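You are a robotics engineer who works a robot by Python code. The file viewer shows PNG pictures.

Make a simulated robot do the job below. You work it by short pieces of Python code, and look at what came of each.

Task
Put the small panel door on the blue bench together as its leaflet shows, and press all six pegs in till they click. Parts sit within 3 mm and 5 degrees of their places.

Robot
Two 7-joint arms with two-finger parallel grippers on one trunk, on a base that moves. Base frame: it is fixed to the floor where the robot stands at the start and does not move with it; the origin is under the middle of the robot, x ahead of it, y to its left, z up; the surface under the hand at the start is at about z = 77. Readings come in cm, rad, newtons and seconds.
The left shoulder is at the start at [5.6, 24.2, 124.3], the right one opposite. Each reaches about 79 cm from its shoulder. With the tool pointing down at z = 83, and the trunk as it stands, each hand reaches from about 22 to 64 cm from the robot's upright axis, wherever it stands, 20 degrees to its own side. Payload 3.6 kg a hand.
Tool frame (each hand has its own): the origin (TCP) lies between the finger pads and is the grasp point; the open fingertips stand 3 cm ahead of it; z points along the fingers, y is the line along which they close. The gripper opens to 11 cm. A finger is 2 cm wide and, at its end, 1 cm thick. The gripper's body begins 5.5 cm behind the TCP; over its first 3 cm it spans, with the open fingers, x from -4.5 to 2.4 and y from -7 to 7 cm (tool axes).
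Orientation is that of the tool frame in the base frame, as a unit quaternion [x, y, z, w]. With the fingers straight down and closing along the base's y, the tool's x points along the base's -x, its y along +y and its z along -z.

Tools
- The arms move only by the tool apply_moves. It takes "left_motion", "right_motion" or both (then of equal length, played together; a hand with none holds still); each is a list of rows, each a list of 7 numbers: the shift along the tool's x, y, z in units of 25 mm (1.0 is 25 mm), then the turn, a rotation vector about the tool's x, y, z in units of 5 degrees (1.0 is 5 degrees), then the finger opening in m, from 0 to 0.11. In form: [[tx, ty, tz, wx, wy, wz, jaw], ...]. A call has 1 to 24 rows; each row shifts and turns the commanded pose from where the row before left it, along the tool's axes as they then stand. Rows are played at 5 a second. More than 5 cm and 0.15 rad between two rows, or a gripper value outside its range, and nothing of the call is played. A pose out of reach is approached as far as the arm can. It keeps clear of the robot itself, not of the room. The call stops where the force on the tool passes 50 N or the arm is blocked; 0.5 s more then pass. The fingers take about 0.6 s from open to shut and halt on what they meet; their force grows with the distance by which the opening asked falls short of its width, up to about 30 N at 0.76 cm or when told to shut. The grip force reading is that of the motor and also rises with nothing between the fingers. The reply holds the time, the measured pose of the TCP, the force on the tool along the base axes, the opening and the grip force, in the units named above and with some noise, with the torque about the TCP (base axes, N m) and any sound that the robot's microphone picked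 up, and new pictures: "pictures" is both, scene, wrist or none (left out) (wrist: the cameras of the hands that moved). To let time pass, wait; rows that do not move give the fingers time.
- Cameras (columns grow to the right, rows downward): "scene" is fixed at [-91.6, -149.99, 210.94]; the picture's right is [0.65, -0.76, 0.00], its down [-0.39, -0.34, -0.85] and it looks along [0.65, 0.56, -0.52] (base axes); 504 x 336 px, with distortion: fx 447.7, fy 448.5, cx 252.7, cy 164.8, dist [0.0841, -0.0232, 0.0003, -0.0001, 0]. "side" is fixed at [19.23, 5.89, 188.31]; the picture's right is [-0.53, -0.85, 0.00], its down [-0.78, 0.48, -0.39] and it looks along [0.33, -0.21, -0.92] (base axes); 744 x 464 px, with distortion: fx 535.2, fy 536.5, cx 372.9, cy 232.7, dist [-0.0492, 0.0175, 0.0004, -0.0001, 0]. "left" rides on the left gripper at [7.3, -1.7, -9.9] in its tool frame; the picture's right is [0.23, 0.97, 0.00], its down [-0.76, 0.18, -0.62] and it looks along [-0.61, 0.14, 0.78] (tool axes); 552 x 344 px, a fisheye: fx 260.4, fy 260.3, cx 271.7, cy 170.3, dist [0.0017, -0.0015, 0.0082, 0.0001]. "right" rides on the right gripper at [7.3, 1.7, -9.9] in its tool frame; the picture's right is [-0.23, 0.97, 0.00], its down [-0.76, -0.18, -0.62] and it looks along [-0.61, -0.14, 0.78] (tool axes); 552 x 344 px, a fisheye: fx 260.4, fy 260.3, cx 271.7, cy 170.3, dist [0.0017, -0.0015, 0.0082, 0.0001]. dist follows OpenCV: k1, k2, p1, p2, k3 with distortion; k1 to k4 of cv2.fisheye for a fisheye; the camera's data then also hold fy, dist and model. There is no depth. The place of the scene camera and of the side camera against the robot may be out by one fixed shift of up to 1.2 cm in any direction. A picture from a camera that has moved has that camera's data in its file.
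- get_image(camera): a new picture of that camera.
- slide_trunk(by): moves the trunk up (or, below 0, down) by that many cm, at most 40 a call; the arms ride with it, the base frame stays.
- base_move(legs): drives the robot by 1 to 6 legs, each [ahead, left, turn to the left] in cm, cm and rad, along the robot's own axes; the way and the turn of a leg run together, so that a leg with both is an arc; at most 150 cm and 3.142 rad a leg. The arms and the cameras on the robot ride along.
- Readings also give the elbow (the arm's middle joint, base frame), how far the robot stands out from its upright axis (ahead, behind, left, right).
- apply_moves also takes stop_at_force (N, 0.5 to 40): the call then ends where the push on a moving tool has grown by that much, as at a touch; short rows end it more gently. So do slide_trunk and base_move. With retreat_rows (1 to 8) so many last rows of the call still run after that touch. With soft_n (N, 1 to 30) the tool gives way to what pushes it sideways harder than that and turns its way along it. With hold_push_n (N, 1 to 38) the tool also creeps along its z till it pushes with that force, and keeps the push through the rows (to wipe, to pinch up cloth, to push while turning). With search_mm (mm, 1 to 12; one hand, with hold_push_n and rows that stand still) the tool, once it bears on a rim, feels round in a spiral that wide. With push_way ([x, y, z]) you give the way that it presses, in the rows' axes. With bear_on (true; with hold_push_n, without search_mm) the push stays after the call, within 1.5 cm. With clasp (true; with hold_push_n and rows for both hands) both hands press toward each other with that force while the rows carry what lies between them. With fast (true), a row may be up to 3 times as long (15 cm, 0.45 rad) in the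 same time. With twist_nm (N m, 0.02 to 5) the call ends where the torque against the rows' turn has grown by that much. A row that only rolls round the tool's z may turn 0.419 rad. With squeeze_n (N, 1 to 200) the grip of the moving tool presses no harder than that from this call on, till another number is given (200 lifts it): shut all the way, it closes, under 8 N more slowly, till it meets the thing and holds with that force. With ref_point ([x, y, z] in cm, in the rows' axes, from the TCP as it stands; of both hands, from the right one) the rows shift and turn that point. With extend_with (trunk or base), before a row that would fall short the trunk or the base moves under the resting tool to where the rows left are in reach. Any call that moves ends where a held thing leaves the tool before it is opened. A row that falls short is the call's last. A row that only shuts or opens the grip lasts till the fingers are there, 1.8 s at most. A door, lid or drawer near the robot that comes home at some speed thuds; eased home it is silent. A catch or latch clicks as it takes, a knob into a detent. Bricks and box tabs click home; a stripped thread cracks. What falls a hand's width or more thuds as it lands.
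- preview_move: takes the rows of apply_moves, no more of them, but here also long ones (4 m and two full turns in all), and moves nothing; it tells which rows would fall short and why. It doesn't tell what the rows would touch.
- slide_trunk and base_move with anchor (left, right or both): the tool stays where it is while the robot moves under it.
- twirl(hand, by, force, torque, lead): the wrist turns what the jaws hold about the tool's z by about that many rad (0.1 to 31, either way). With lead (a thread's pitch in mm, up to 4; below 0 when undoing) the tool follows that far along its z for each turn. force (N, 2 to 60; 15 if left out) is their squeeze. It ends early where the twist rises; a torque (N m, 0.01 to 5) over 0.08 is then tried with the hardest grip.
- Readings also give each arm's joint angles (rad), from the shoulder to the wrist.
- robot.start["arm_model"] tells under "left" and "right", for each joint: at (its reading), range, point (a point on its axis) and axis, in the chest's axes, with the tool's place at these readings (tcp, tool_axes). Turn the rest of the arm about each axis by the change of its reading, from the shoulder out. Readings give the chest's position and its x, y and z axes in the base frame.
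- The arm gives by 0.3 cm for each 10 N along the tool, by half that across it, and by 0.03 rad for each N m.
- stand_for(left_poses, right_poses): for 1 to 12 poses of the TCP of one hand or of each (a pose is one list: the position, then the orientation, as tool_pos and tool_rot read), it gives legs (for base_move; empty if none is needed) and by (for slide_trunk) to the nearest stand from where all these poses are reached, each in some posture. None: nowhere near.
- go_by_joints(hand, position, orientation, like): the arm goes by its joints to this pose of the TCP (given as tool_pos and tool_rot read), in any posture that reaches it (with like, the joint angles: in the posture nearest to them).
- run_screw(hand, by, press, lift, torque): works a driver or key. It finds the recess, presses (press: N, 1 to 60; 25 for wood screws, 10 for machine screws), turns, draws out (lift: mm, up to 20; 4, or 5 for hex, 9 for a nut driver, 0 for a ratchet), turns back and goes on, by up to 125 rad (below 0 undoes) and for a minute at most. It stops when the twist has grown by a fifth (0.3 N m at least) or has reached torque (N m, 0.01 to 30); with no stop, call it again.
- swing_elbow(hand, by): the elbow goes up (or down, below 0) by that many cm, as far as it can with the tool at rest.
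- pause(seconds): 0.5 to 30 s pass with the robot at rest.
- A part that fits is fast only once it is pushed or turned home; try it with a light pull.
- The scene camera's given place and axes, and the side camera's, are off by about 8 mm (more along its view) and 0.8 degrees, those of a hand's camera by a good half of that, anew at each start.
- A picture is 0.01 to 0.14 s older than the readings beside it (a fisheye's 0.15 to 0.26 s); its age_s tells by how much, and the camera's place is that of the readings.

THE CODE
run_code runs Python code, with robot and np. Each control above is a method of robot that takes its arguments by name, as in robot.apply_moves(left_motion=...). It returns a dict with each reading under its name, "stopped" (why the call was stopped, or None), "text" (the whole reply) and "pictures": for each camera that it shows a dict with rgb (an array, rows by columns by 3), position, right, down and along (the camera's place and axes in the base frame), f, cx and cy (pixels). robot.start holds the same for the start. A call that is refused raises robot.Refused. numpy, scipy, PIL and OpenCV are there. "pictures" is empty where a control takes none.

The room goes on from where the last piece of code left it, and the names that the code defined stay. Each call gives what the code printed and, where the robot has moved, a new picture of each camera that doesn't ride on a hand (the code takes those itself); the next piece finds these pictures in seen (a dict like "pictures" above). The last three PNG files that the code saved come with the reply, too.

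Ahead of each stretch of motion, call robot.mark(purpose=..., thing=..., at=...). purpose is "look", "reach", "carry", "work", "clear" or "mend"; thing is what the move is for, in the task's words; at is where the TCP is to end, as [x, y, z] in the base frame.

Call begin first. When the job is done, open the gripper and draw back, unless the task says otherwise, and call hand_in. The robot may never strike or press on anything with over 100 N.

Request:
begin()

```text
The code runs in /workdir/runs/start0.
time: 0.0
left_tool_pos: [48.5, 2.12, 111.0]
left_tool_rot: [0.0, 1.0, 0.0, 0.001]
left_contact_force: [-0.3, 0.6, -0.3]
left_ft_torque: [-0.02, -0.01, 0.02]
left_opening: 10.98
left_grasp_force: 0.0
left_joint angles: [1.745, 0.225, -1.491, 1.464, 2.328, -2.061, 1.941]
left_elbow: [36.37, 28.43, 127.04]
right_tool_pos: [28.35, -38.13, 113.62]
right_tool_rot: [0.0, 1.0, 0.0, 0.0]
right_contact_force: [0.5, 0.7, 0.5]
right_ft_torque: [0.02, -0.01, -0.01]
right_opening: 10.99
right_grasp_force: 0.0
right_joint angles: [0.398, 2.131, -0.255, 2.375, -1.557, 1.489, -2.997]
right_elbow: [3.6, -51.17, 140.39]
trunk travel left (down, up): [-35.9, 40.5]
robot x, y, heading: [0.12, 0.05, -0.005]
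stands out: [54.1, 27.0, 34.6, 58.9]
chest position: [3.66, 0.02, 124.49]
chest axes: [[0.9949, 0.0, -0.1005], [0.0, 1.0, 0.0002], [0.1005, -0.0002, 0.9949]]
at 0 s; pictures: scene, side
```

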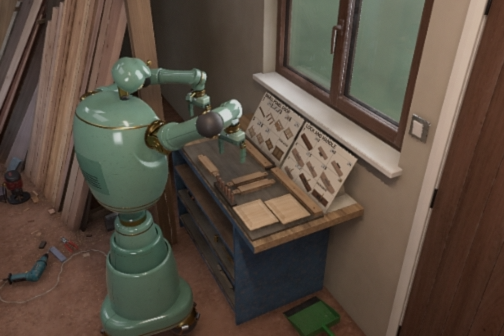

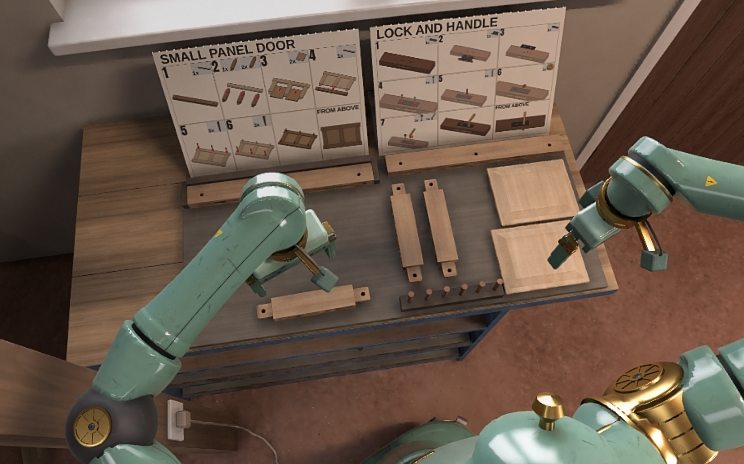

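```python
from PIL import Image
import cv2, os
print(robot.start.keys())
print(robot.start['arm_model'])
P={}
for c in ['scene','side','left','right']:
    r=robot.get_image(camera=c)
    p=r['pictures'][c]; P[c]=p
    print(c,{k:v for k,v in p.items() if k!='rgb'})
def save(a,name,s=2,box=None):
    im=Image.fromarray(a)
    if box: im=im.crop(box)
    im=im.resize((int(im.width*s),int(im.height*s)),Image.LANCZOS); im.save(name)
save(P['side']['rgb'],'a.png',6,(145,20,375,190))
save(P['left']['rgb'],'b.png',2.5)
save(P['right']['rgb'],'c.png',2.5)
```

```text
dict_keys(['stopped', 'text', 'time', 'left_tool_pos', 'left_tool_rot', 'left_contact_force', 'left_ft_torque', 'left_opening', 'left_grasp_force', 'left_joint angles', 'left_elbow', 'right_tool_pos', 'right_tool_rot', 'right_contact_force', 'right_ft_torque', 'right_opening', 'right_grasp_force', 'right_joint angles', 'right_elbow', 'trunk travel left (down, up)', 'robot x, y, heading', 'stands out', 'chest position', 'chest axes', 'pictures', 'arm_model'])
{'left': {'at': [1.7462, 0.22585, -1.49121, 1.46346, 2.32862, -2.06158, 1.94028], 'range': [[-1.15192, 2.96706], [-0.40143, 2.56563], [-2.56563, 2.56563], [0.03491, 2.51327], [-2.86234, 2.86234], [-2.86234, 2.86234], [-3.00197, 3.00197]], 'point': [[1.95, 17.39, 0.02], [1.95, 24.19, 0.02], [10.93, 26.29, 1.61], [32.49, 28.35, 5.68], [38.04, 20.62, 7.38], [44.06, 2.17, 10.02], [44.61, 2.17, 4.55]], 'axis': [[0.0, -1.0, 0.0002], [-0.1748, 0.0002, 0.9846], [-0.9596, -0.224, -0.1704], [0.1918, -0.0777, -0.9783], [-0.3075, 0.9419, -0.1351], [-0.8541, 0.3119, 0.4162], [-0.1007, 0.0003, 0.9949]], 'slides': [False, False, False, False, False, False, False], 'tcp': [45.97, 2.17, -8.88], 'tool_axes': [[-0.9949, -0.0012, -0.1007], [-0.0011, 1.0, -0.0004], [0.1007, -0.0003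, -0.9949]]}, 'right': {'at': [0.39776, 2.1314, -0.25464, 2.37557, -1.55683, 1.48946, -2.99743], 'range': [[-1.15192, 2.96706], [-0.40143, 2.56563], [-2.56563, 2.56563], [0.03491, 2.51327], [-2.86234, 2.86234], [-2.86234, 2.86234], [-3.00197, 3.00197]], 'point': [[1.95, -17.35, 0.03], [1.94, -24.15, 0.03], [0.02, -32.08, 4.61], [-1.65, -50.96, 15.84], [7.58, -48.19, 15.09], [23.73, -38.05, 10.6], [24.28, -38.05, 5.13]], 'axis': [[0.0, -1.0, 0.0002], [-0.9218, -0.0001, -0.3878], [-0.2062, -0.8469, 0.4902], [-0.0856, 0.5147, 0.8531], [0.8243, 0.5175, -0.2295], [-0.0732, 0.857, -0.5102], [0.1005, -0.0001, -0.9949]], 'slides': [False, False, False, False, False, False, False], 'tcp': [25.64, -38.05, -8.31], 'tool_axes': [[-0.9949, 0.0004, -0.1005], [0.0004, 1.0, 0.0], [0.1005, -0.0001, -0.9949]]}}
scene {'position': array([ -91.6 , -149.99,  210.94]), 'right': array([ 0.6511, -0.759 ,  0.    ]), 'down': array([-0.3943, -0.3382, -0.8545]), 'along': array([ 0.6486,  0.5563, -0.5195]), 'f': 447.7, 'cx': 252.7, 'cy': 164.8, 'fy': 448.5, 'dist': array([ 0.0841, -0.0232,  0.0003, -0.0001,  0.    ]), 'model': 'radial', 'age_s': 0.051}
side {'position': array([ 19.23,   5.89, 188.31]), 'right': array([-0.5259, -0.8506,  0.    ]), 'down': array([-0.7822,  0.4836, -0.3927]), 'along': array([ 0.334 , -0.2065, -0.9197]), 'f': 535.2, 'cx': 372.9, 'cy': 232.7, 'fy': 536.5, 'dist': array([-0.0492,  0.0175,  0.0004, -0.0001,  0.    ]), 'model': 'radial', 'age_s': 0.051}
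left {'position': array([ 41.32,   0.41, 120.86]), 'right': array([-0.2303,  0.9731, -0.    ]), 'down': array([0.7611, 0.1801, 0.6232]), 'along': array([ 0.6064,  0.1435, -0.782 ]), 'f': 260.4, 'cx': 271.7, 'cy': 170.3, 'fy': 260.3, 'dist': array([ 0.0017, -0.0015,  0.0082,  0.0001]), 'model': 'fisheye', 'age_s': 0.237}
right {'position': array([ 21.11, -36.37, 123.5 ]), 'right': array([ 2.263e-01,  9.741e-01, -5.000e-04]), 'down': array([ 0.7627, -0.1769,  0.6221]), 'along': array([ 0.6059, -0.1411, -0.7829]), 'f': 260.4, 'cx': 271.7, 'cy': 170.3, 'fy': 260.3, 'dist': array([ 0.0017, -0.0015,  0.0082,  0.0001]), 'model': 'fisheye', 'age_s': 0.173}
at 0 s; pictures: a.png, b.png, c.png
```

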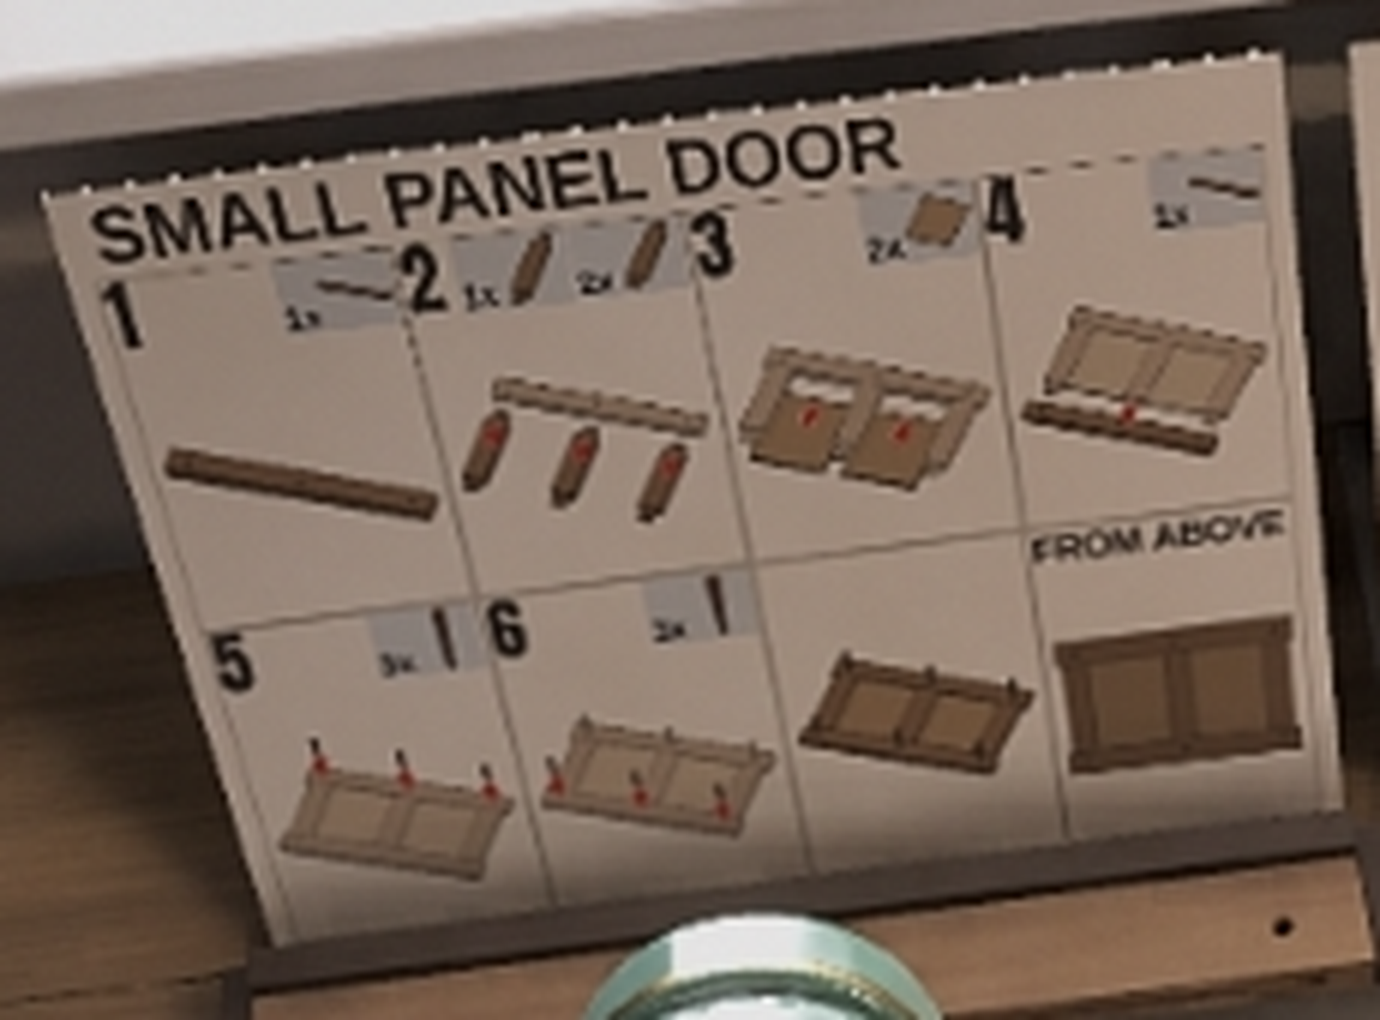

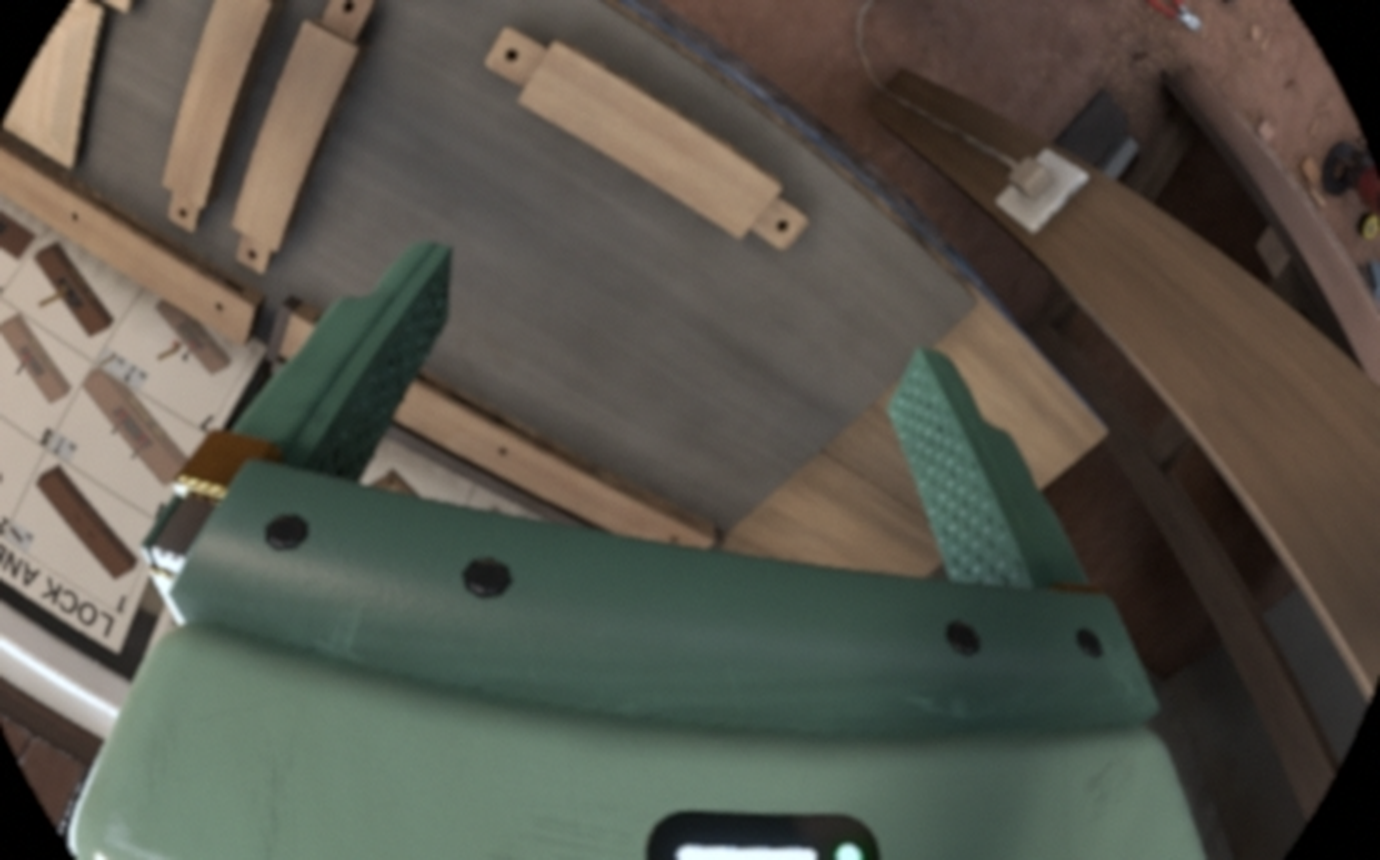

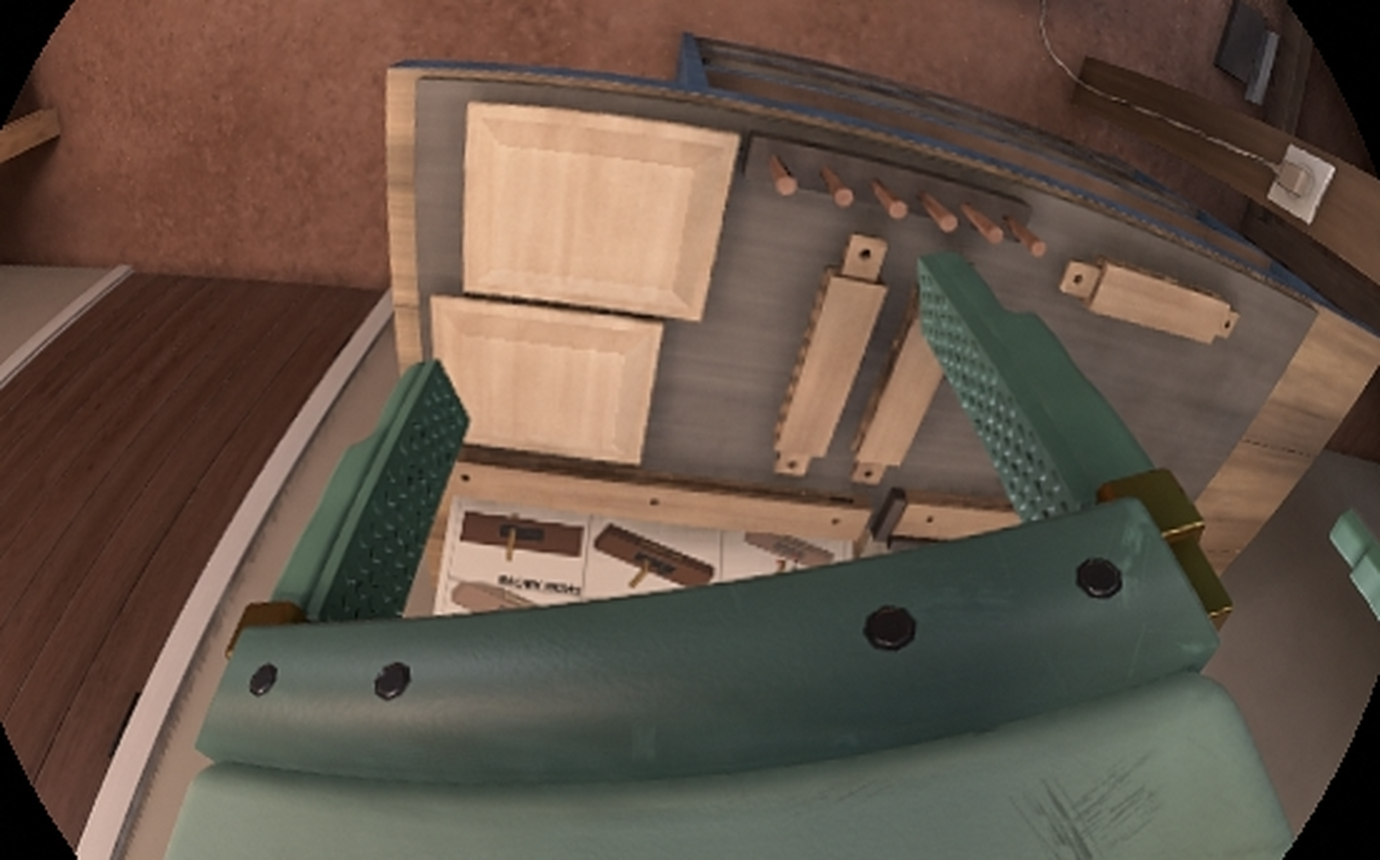

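```python
def avg(cam,n=8):
    a=[];
    for i in range(n):
        p=robot.get_image(camera=cam)['pictures'][cam]; a.append(p['rgb'].astype(float))
    p=dict(p); p['rgb']=np.clip(np.mean(a,0)+.5,0,255).astype(np.uint8); return p
S0=avg('side'); L0=avg('left'); R0=avg('right'); C0=avg('scene')
save(S0['rgb'],'a.png',6,(160,140,400,340))
save(S0['rgb'],'b.png',6,(370,120,620,320))
save(C0['rgb'],'c.png',7,(170,80,370,260))
print(robot.get_image(camera='side')['text'])
```

```text
taken
at 0 s; pictures: a.png, b.png, c.png
```

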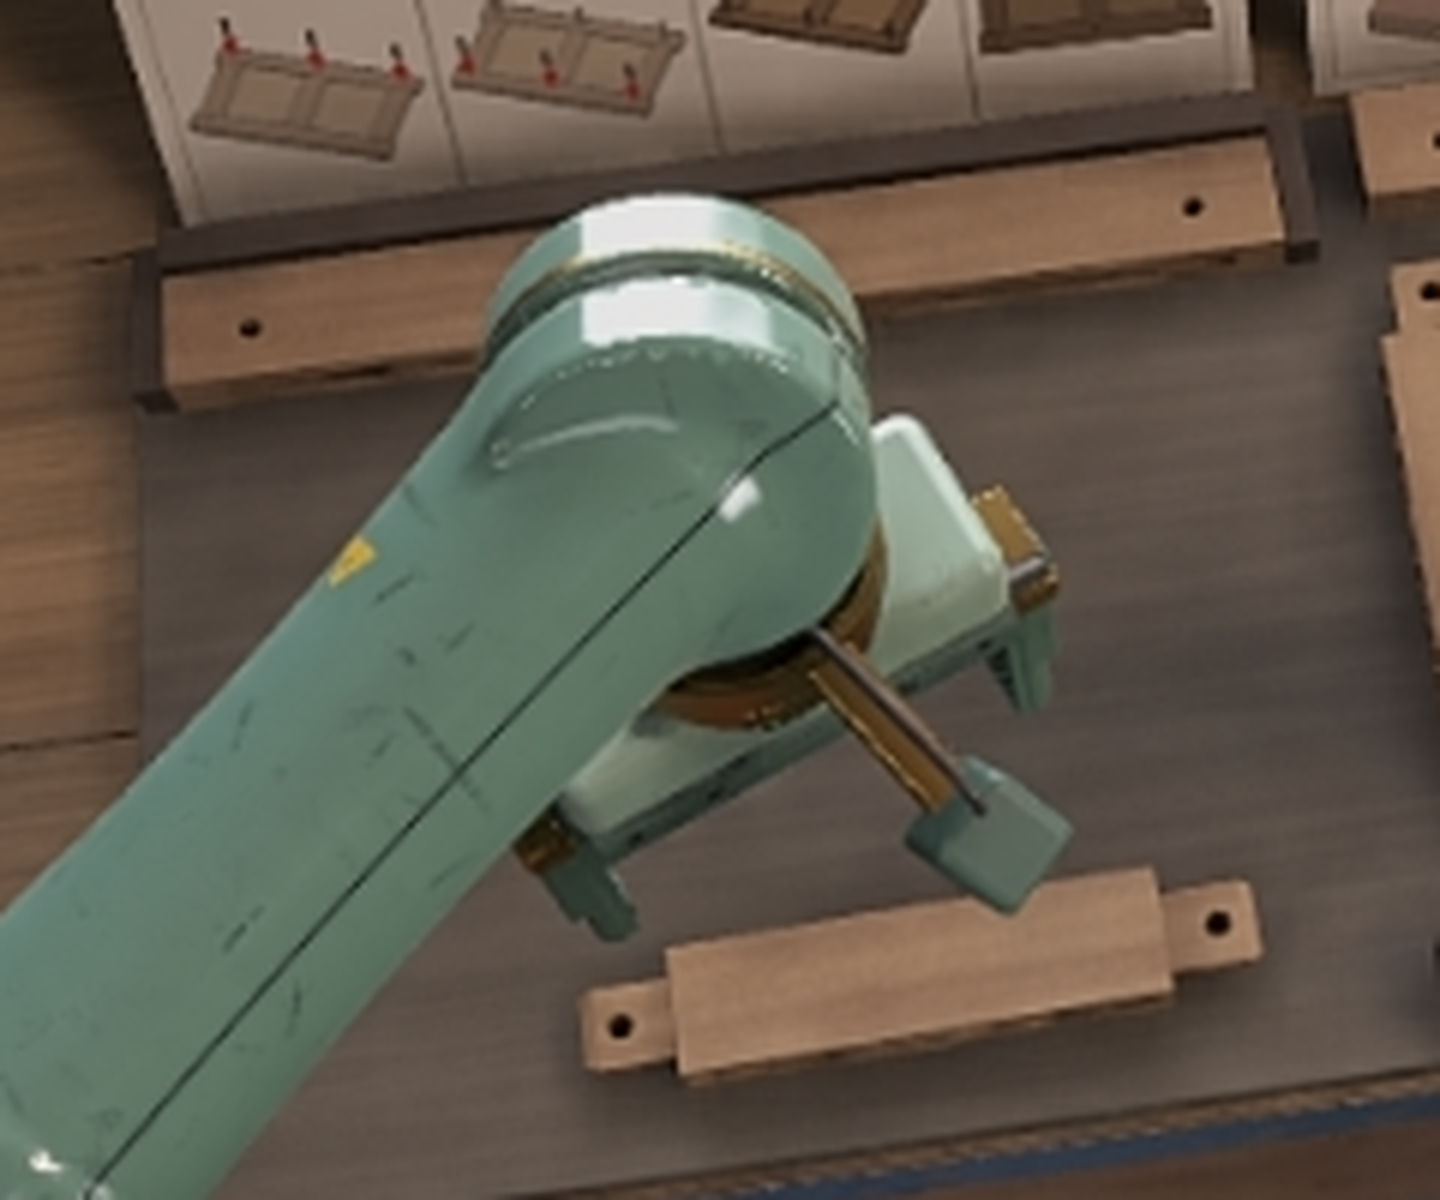

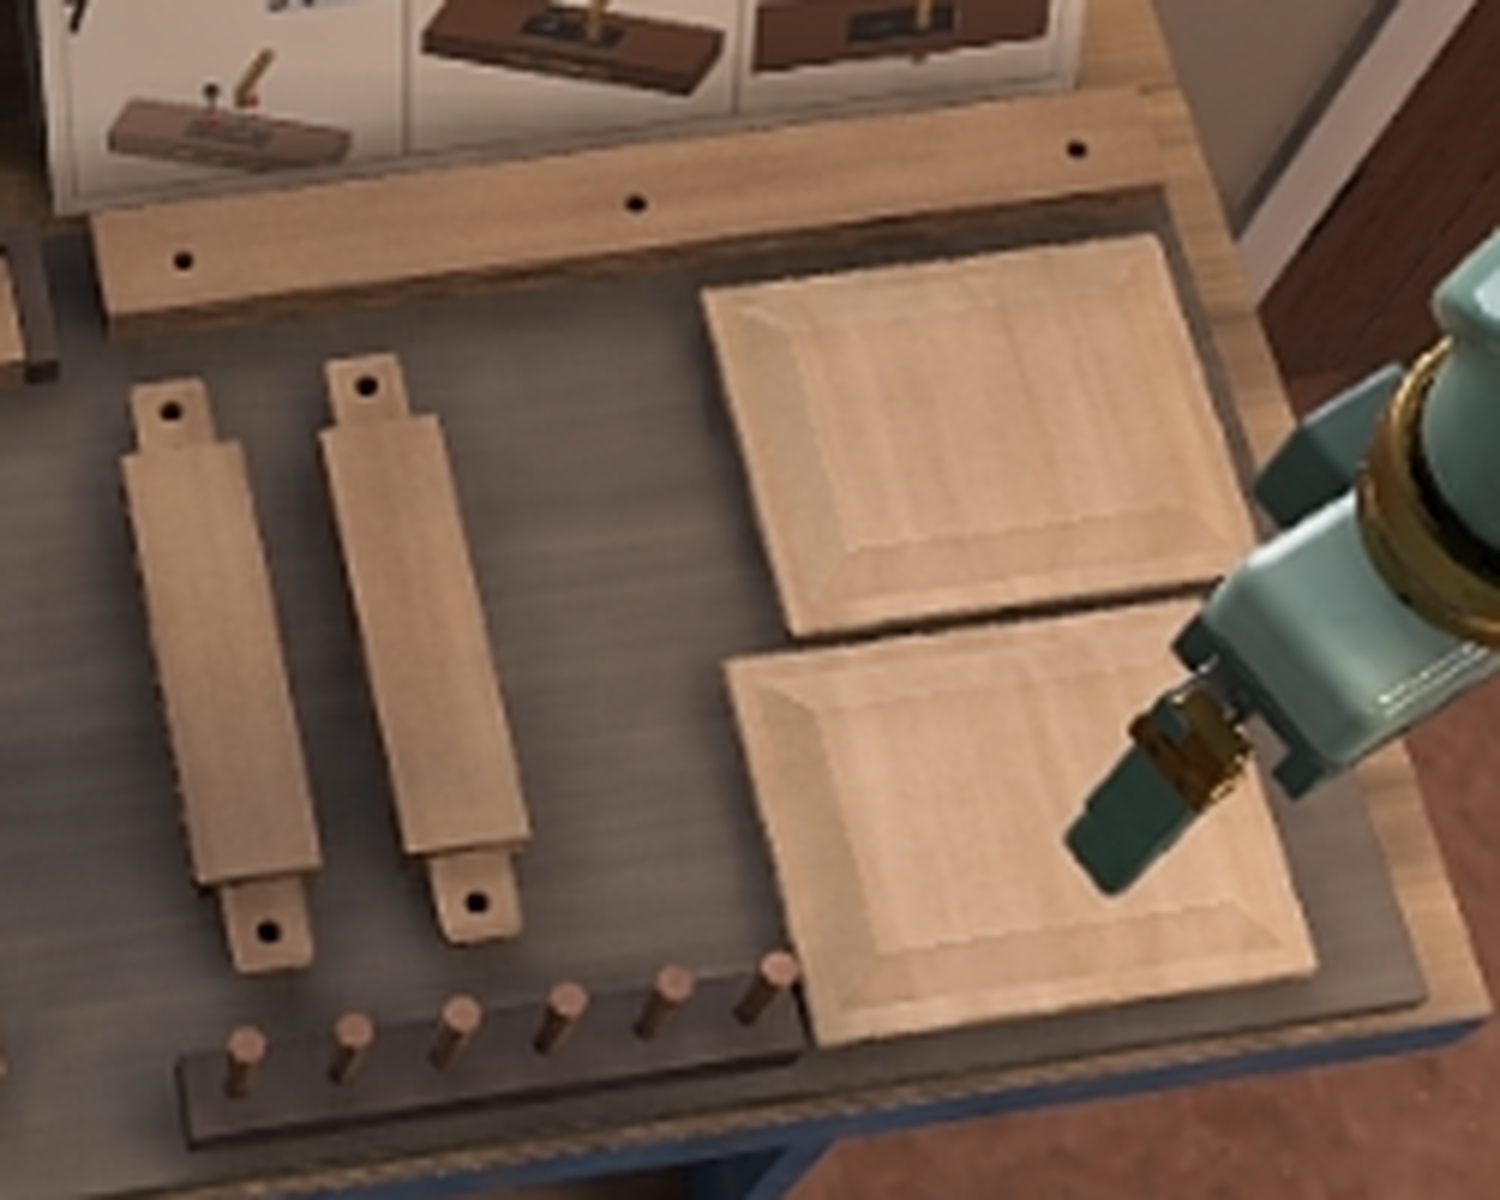

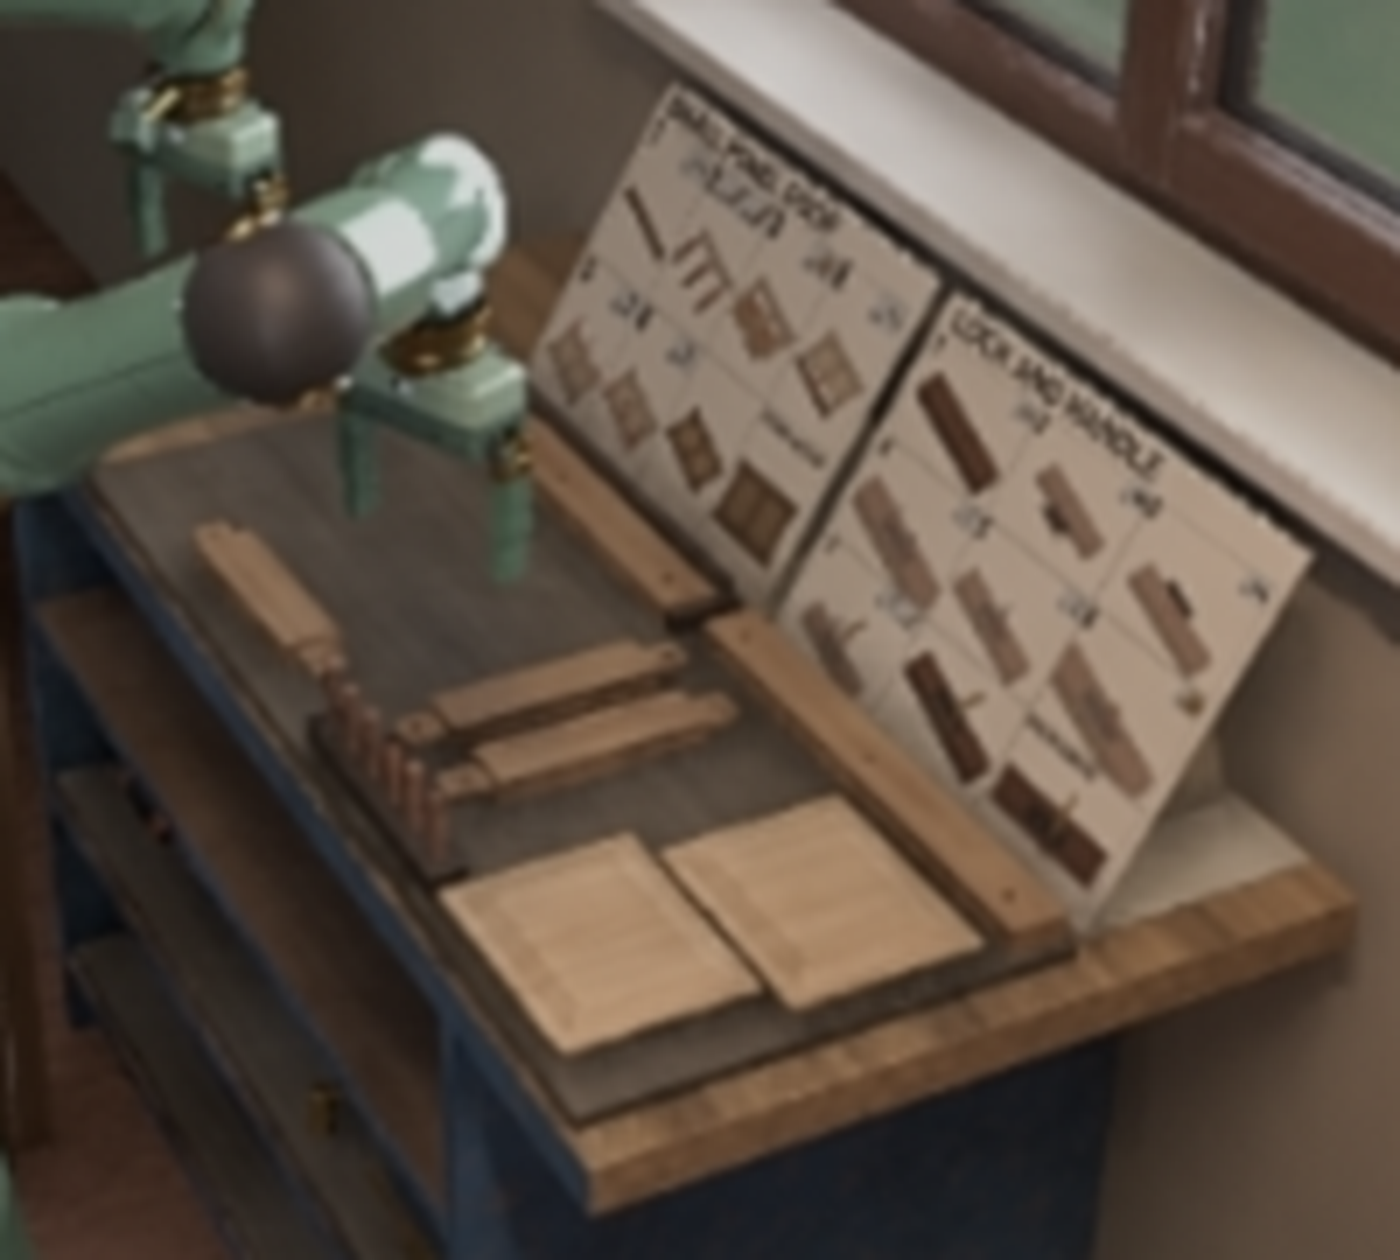

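```python
from scipy.spatial.transform import Rotation as Rot
from scipy.optimize import least_squares
def Rc(p): return np.array([p['right'],p['down'],p['along']])
def proj(p,X):
    X=np.asarray(X,float); sh=X.shape[:-1]
    c=(X.reshape(-1,3)-p['position'])@Rc(p).T
    d=p['dist']
    if p['model']=='fisheye':
        r=np.hypot(c[:,0],c[:,1])+1e-12; th=np.arctan2(r,c[:,2])
        td=th*(1+d[0]*th**2+d[1]*th**4+d[2]*th**6+d[3]*th**8)
        x=c[:,0]/r*td; y=c[:,1]/r*td
    else:
        a=c[:,0]/c[:,2]; b=c[:,1]/c[:,2]; r2=a*a+b*b
        k=1+d[0]*r2+d[1]*r2**2+d[4]*r2**3
        x=a*k+2*d[2]*a*b+d[3]*(r2+2*a*a); y=b*k+d[2]*(r2+2*b*b)+2*d[3]*a*b
    return np.stack([x*p['f']+p['cx'],y*p['fy']+p['cy']],-1).reshape(sh+(2,))
def ray(p,uv):
    uv=np.asarray(uv,float).reshape(-1,2)
    K=np.array([[p['f'],0,p['cx']],[0,p['fy'],p['cy']],[0,0,1]])
    if p['model']=='fisheye':
        x=(uv[:,0]-p['cx'])/p['f']; y=(uv[:,1]-p['cy'])/p['fy']; td=np.hypot(x,y)+1e-12; th=td.copy(); d=p['dist']
        for i in range(30): th=td/(1+d[0]*th**2+d[1]*th**4+d[2]*th**6+d[3]*th**8)
        c=np.stack([x/td*np.sin(th),y/td*np.sin(th),np.cos(th)],-1)
    else:
        n=cv2.undistortPoints(uv.reshape(-1,1,2),K,np.array(p['dist'])).reshape(-1,2)
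        c=np.c_[n,np.ones(len(n))]; c/=np.linalg.norm(c,axis=1)[:,None]
    return c@Rc(p)
def onz(p,uv,z):
    r=ray(p,uv); t=(z-p['position'][2])/r[:,2]
    return (p['position']+r*t[:,None]).squeeze()
def tri(obs):
    A=np.zeros((3,3)); b=np.zeros(3)
    for p,uv in obs:
        r=ray(p,uv)[0]; M=np.eye(3)-np.outer(r,r); A+=M; b+=M@p['position']
    X=np.linalg.solve(A,b)
    return X,[np.round(proj(p,X)-uv,1) for p,uv in obs]
np.set_printoptions(precision=2,suppress=True,linewidth=150)
def sp(x,y,box,s): return np.array([box[0]+(x+.5)/s-.5,box[1]+(y+.5)/s-.5])
A=(160,140);B=(370,120)
for n,uv in dict(h1=sp(250,328,A,6),h3=sp(1193,206,A,6),r1a=sp(621,1026,A,6),r1b=sp(1218,923,A,6),s2a=sp(183,261,B,6),s2b=sp(636,203,B,6),s2c=sp(1077,149,B,6),r2a=sp(171,410,B,6),r2b=sp(268,932,B,6)).items():
    print(n,uv,onz(S0,uv,79.5))
```

```text
h1 [201.25 194.25] [87.58  9.9  79.5 ]
h3 [358.42 173.92] [ 73.1  -23.46  79.5 ]
r1a [263.08 310.58] [55.8  10.23 79.5 ]
r1b [362.58 293.42] [48.07 -9.38 79.5 ]
s2a [400.08 163.08] [ 70.44 -33.26  79.5 ]
s2b [475.58 153.42] [ 63.28 -49.92  79.5 ]
s2c [549.08 144.42] [ 56.07 -66.49  79.5 ]
r2a [398.08 187.92] [ 65.18 -29.31  79.5 ]
r2b [414.25 274.92] [ 45.76 -20.92  79.5 ]
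at 0 s; pictures: none, as the robot has not moved
```

```python
from PIL import ImageDraw
TH=np.radians(-23.4)
def Rb(): return Rot.from_euler('z',TH).as_matrix()
def b2w(X): return np.asarray(X,float)@Rb().T
def w2b(X): return np.asarray(X,float)@Rb()
def ortho(p,z,ur,vr,s,name=None,grid=5,marks=()):
    us=ur[1]-(np.arange(int((ur[1]-ur[0])*s))+.5)/s; vs=vr[1]-(np.arange(int((vr[1]-vr[0])*s))+.5)/s
    V,U=np.meshgrid(vs,us); X=b2w(np.stack([U,V,np.full_like(U,z)],-1))
    m=proj(p,X).astype(np.float32)
    a=cv2.remap(p['rgb'],m[...,0],m[...,1],cv2.INTER_CUBIC)
    if name:
        im=Image.fromarray(a); d=ImageDraw.Draw(im,'RGBA')
        if grid:
            for u in np.arange(np.ceil(ur[0]/grid)*grid,ur[1],grid):
                y=(ur[1]-u)*s; d.line([(0,y),(im.width,y)],fill=(0,255,255,70)); d.text((2,y),'%g'%u,fill=(255,255,0))
            for v in np.arange(np.ceil(vr[0]/grid)*grid,vr[1],grid):
                x=(vr[1]-v)*s; d.line([(x,0),(x,im.height)],fill=(0,255,255,70)); d.text((x+2,2),'%g'%v,fill=(255,255,0))
        for (u,v) in marks:
            x=(vr[1]-v)*s;y=(ur[1]-u)*s; d.ellipse([x-3,y-3,x+3,y+3],outline=(255,0,0))
        im.save(name)
    return a
ortho(S0,79.5,(35,90),(-45,55),15,'a.png')
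ortho(L0,79.5,(35,90),(-45,55),15,'b.png')
ortho(R0,79.5,(35,90),(-45,55),15,'c.png');
```

```text
at 0 s; pictures: a.png, b.png, c.png
```

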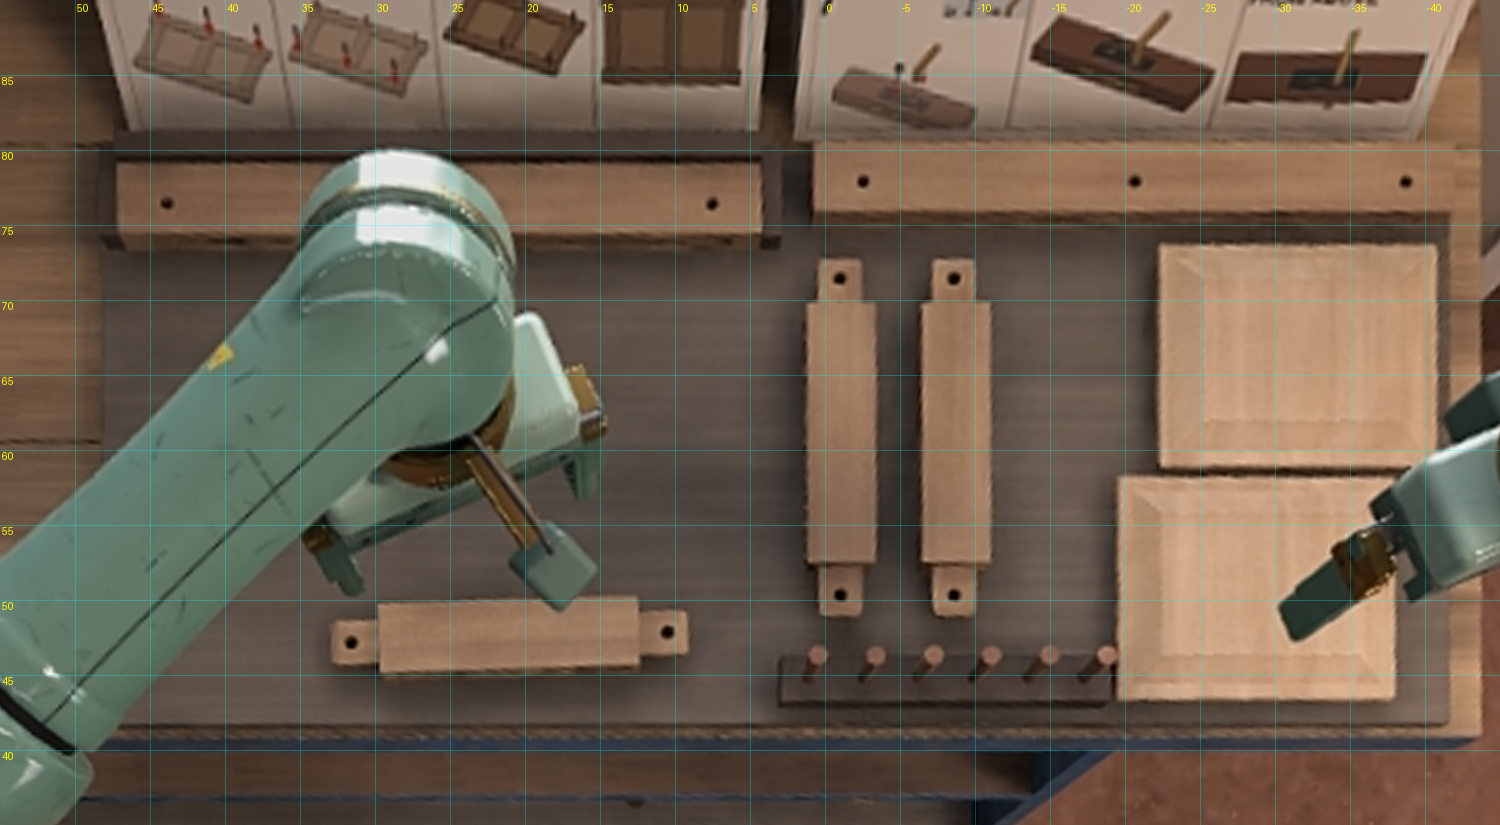

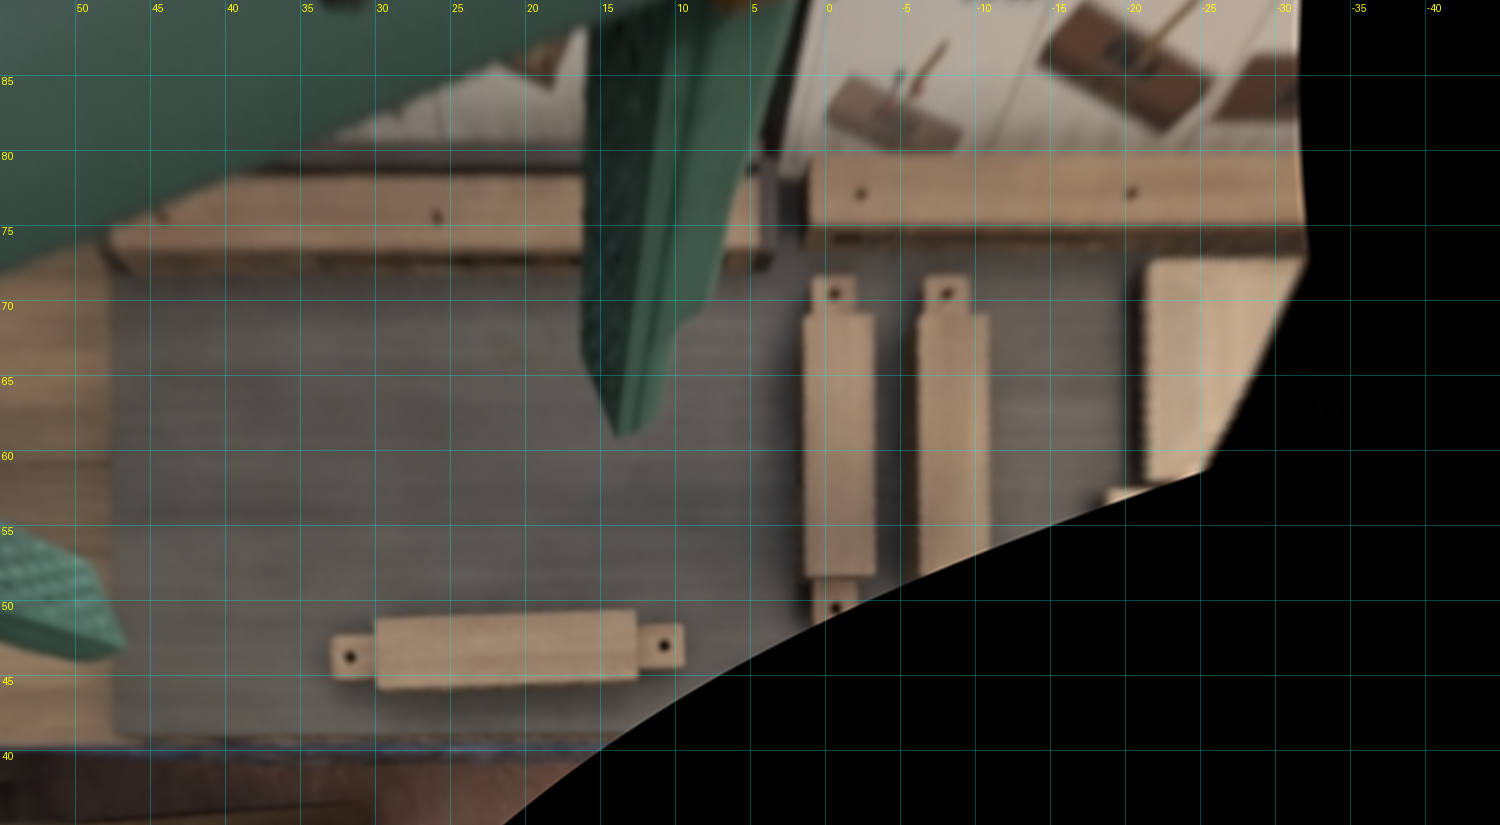

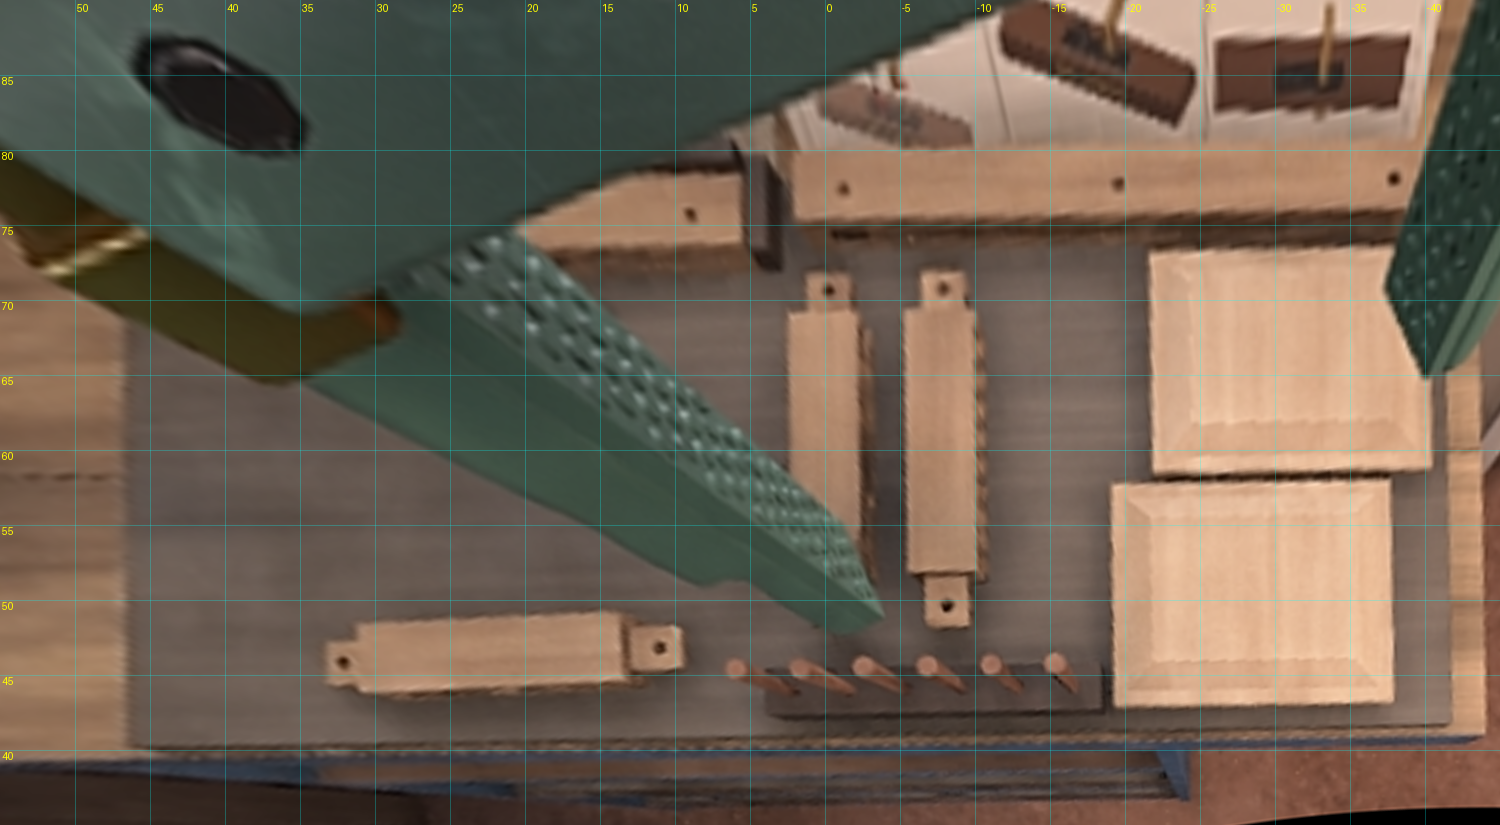

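```python
def gam(a,g=0.6): return (255*(a/255.)**g).astype(np.uint8)
save(gam(R0['rgb'],0.8),'a.png',7,(290,40,510,230))
save(gam(L0['rgb']),'b.png',8,(0,0,170,150))
save(gam(C0['rgb'],0.7),'c.png',3)
print('post foot',w2b(onz(S0,[[238,432],[240,452],[190,420]],0)))
print(w2b(onz(C0,[[172,243],[178,238],[237,322],[322,290]],0)))
```

```text
post foot [[30.2  56.23  0.  ]
 [23.87 55.92  0.  ]
 [36.23 72.1   0.  ]]
[[ 30.37  67.87   0.  ]
 [ 35.76  71.1   -0.  ]
 [ 43.79 -13.42  -0.  ]
 [100.87 -14.55   0.  ]]
at 0 s; pictures: a.png, b.png, c.png
```

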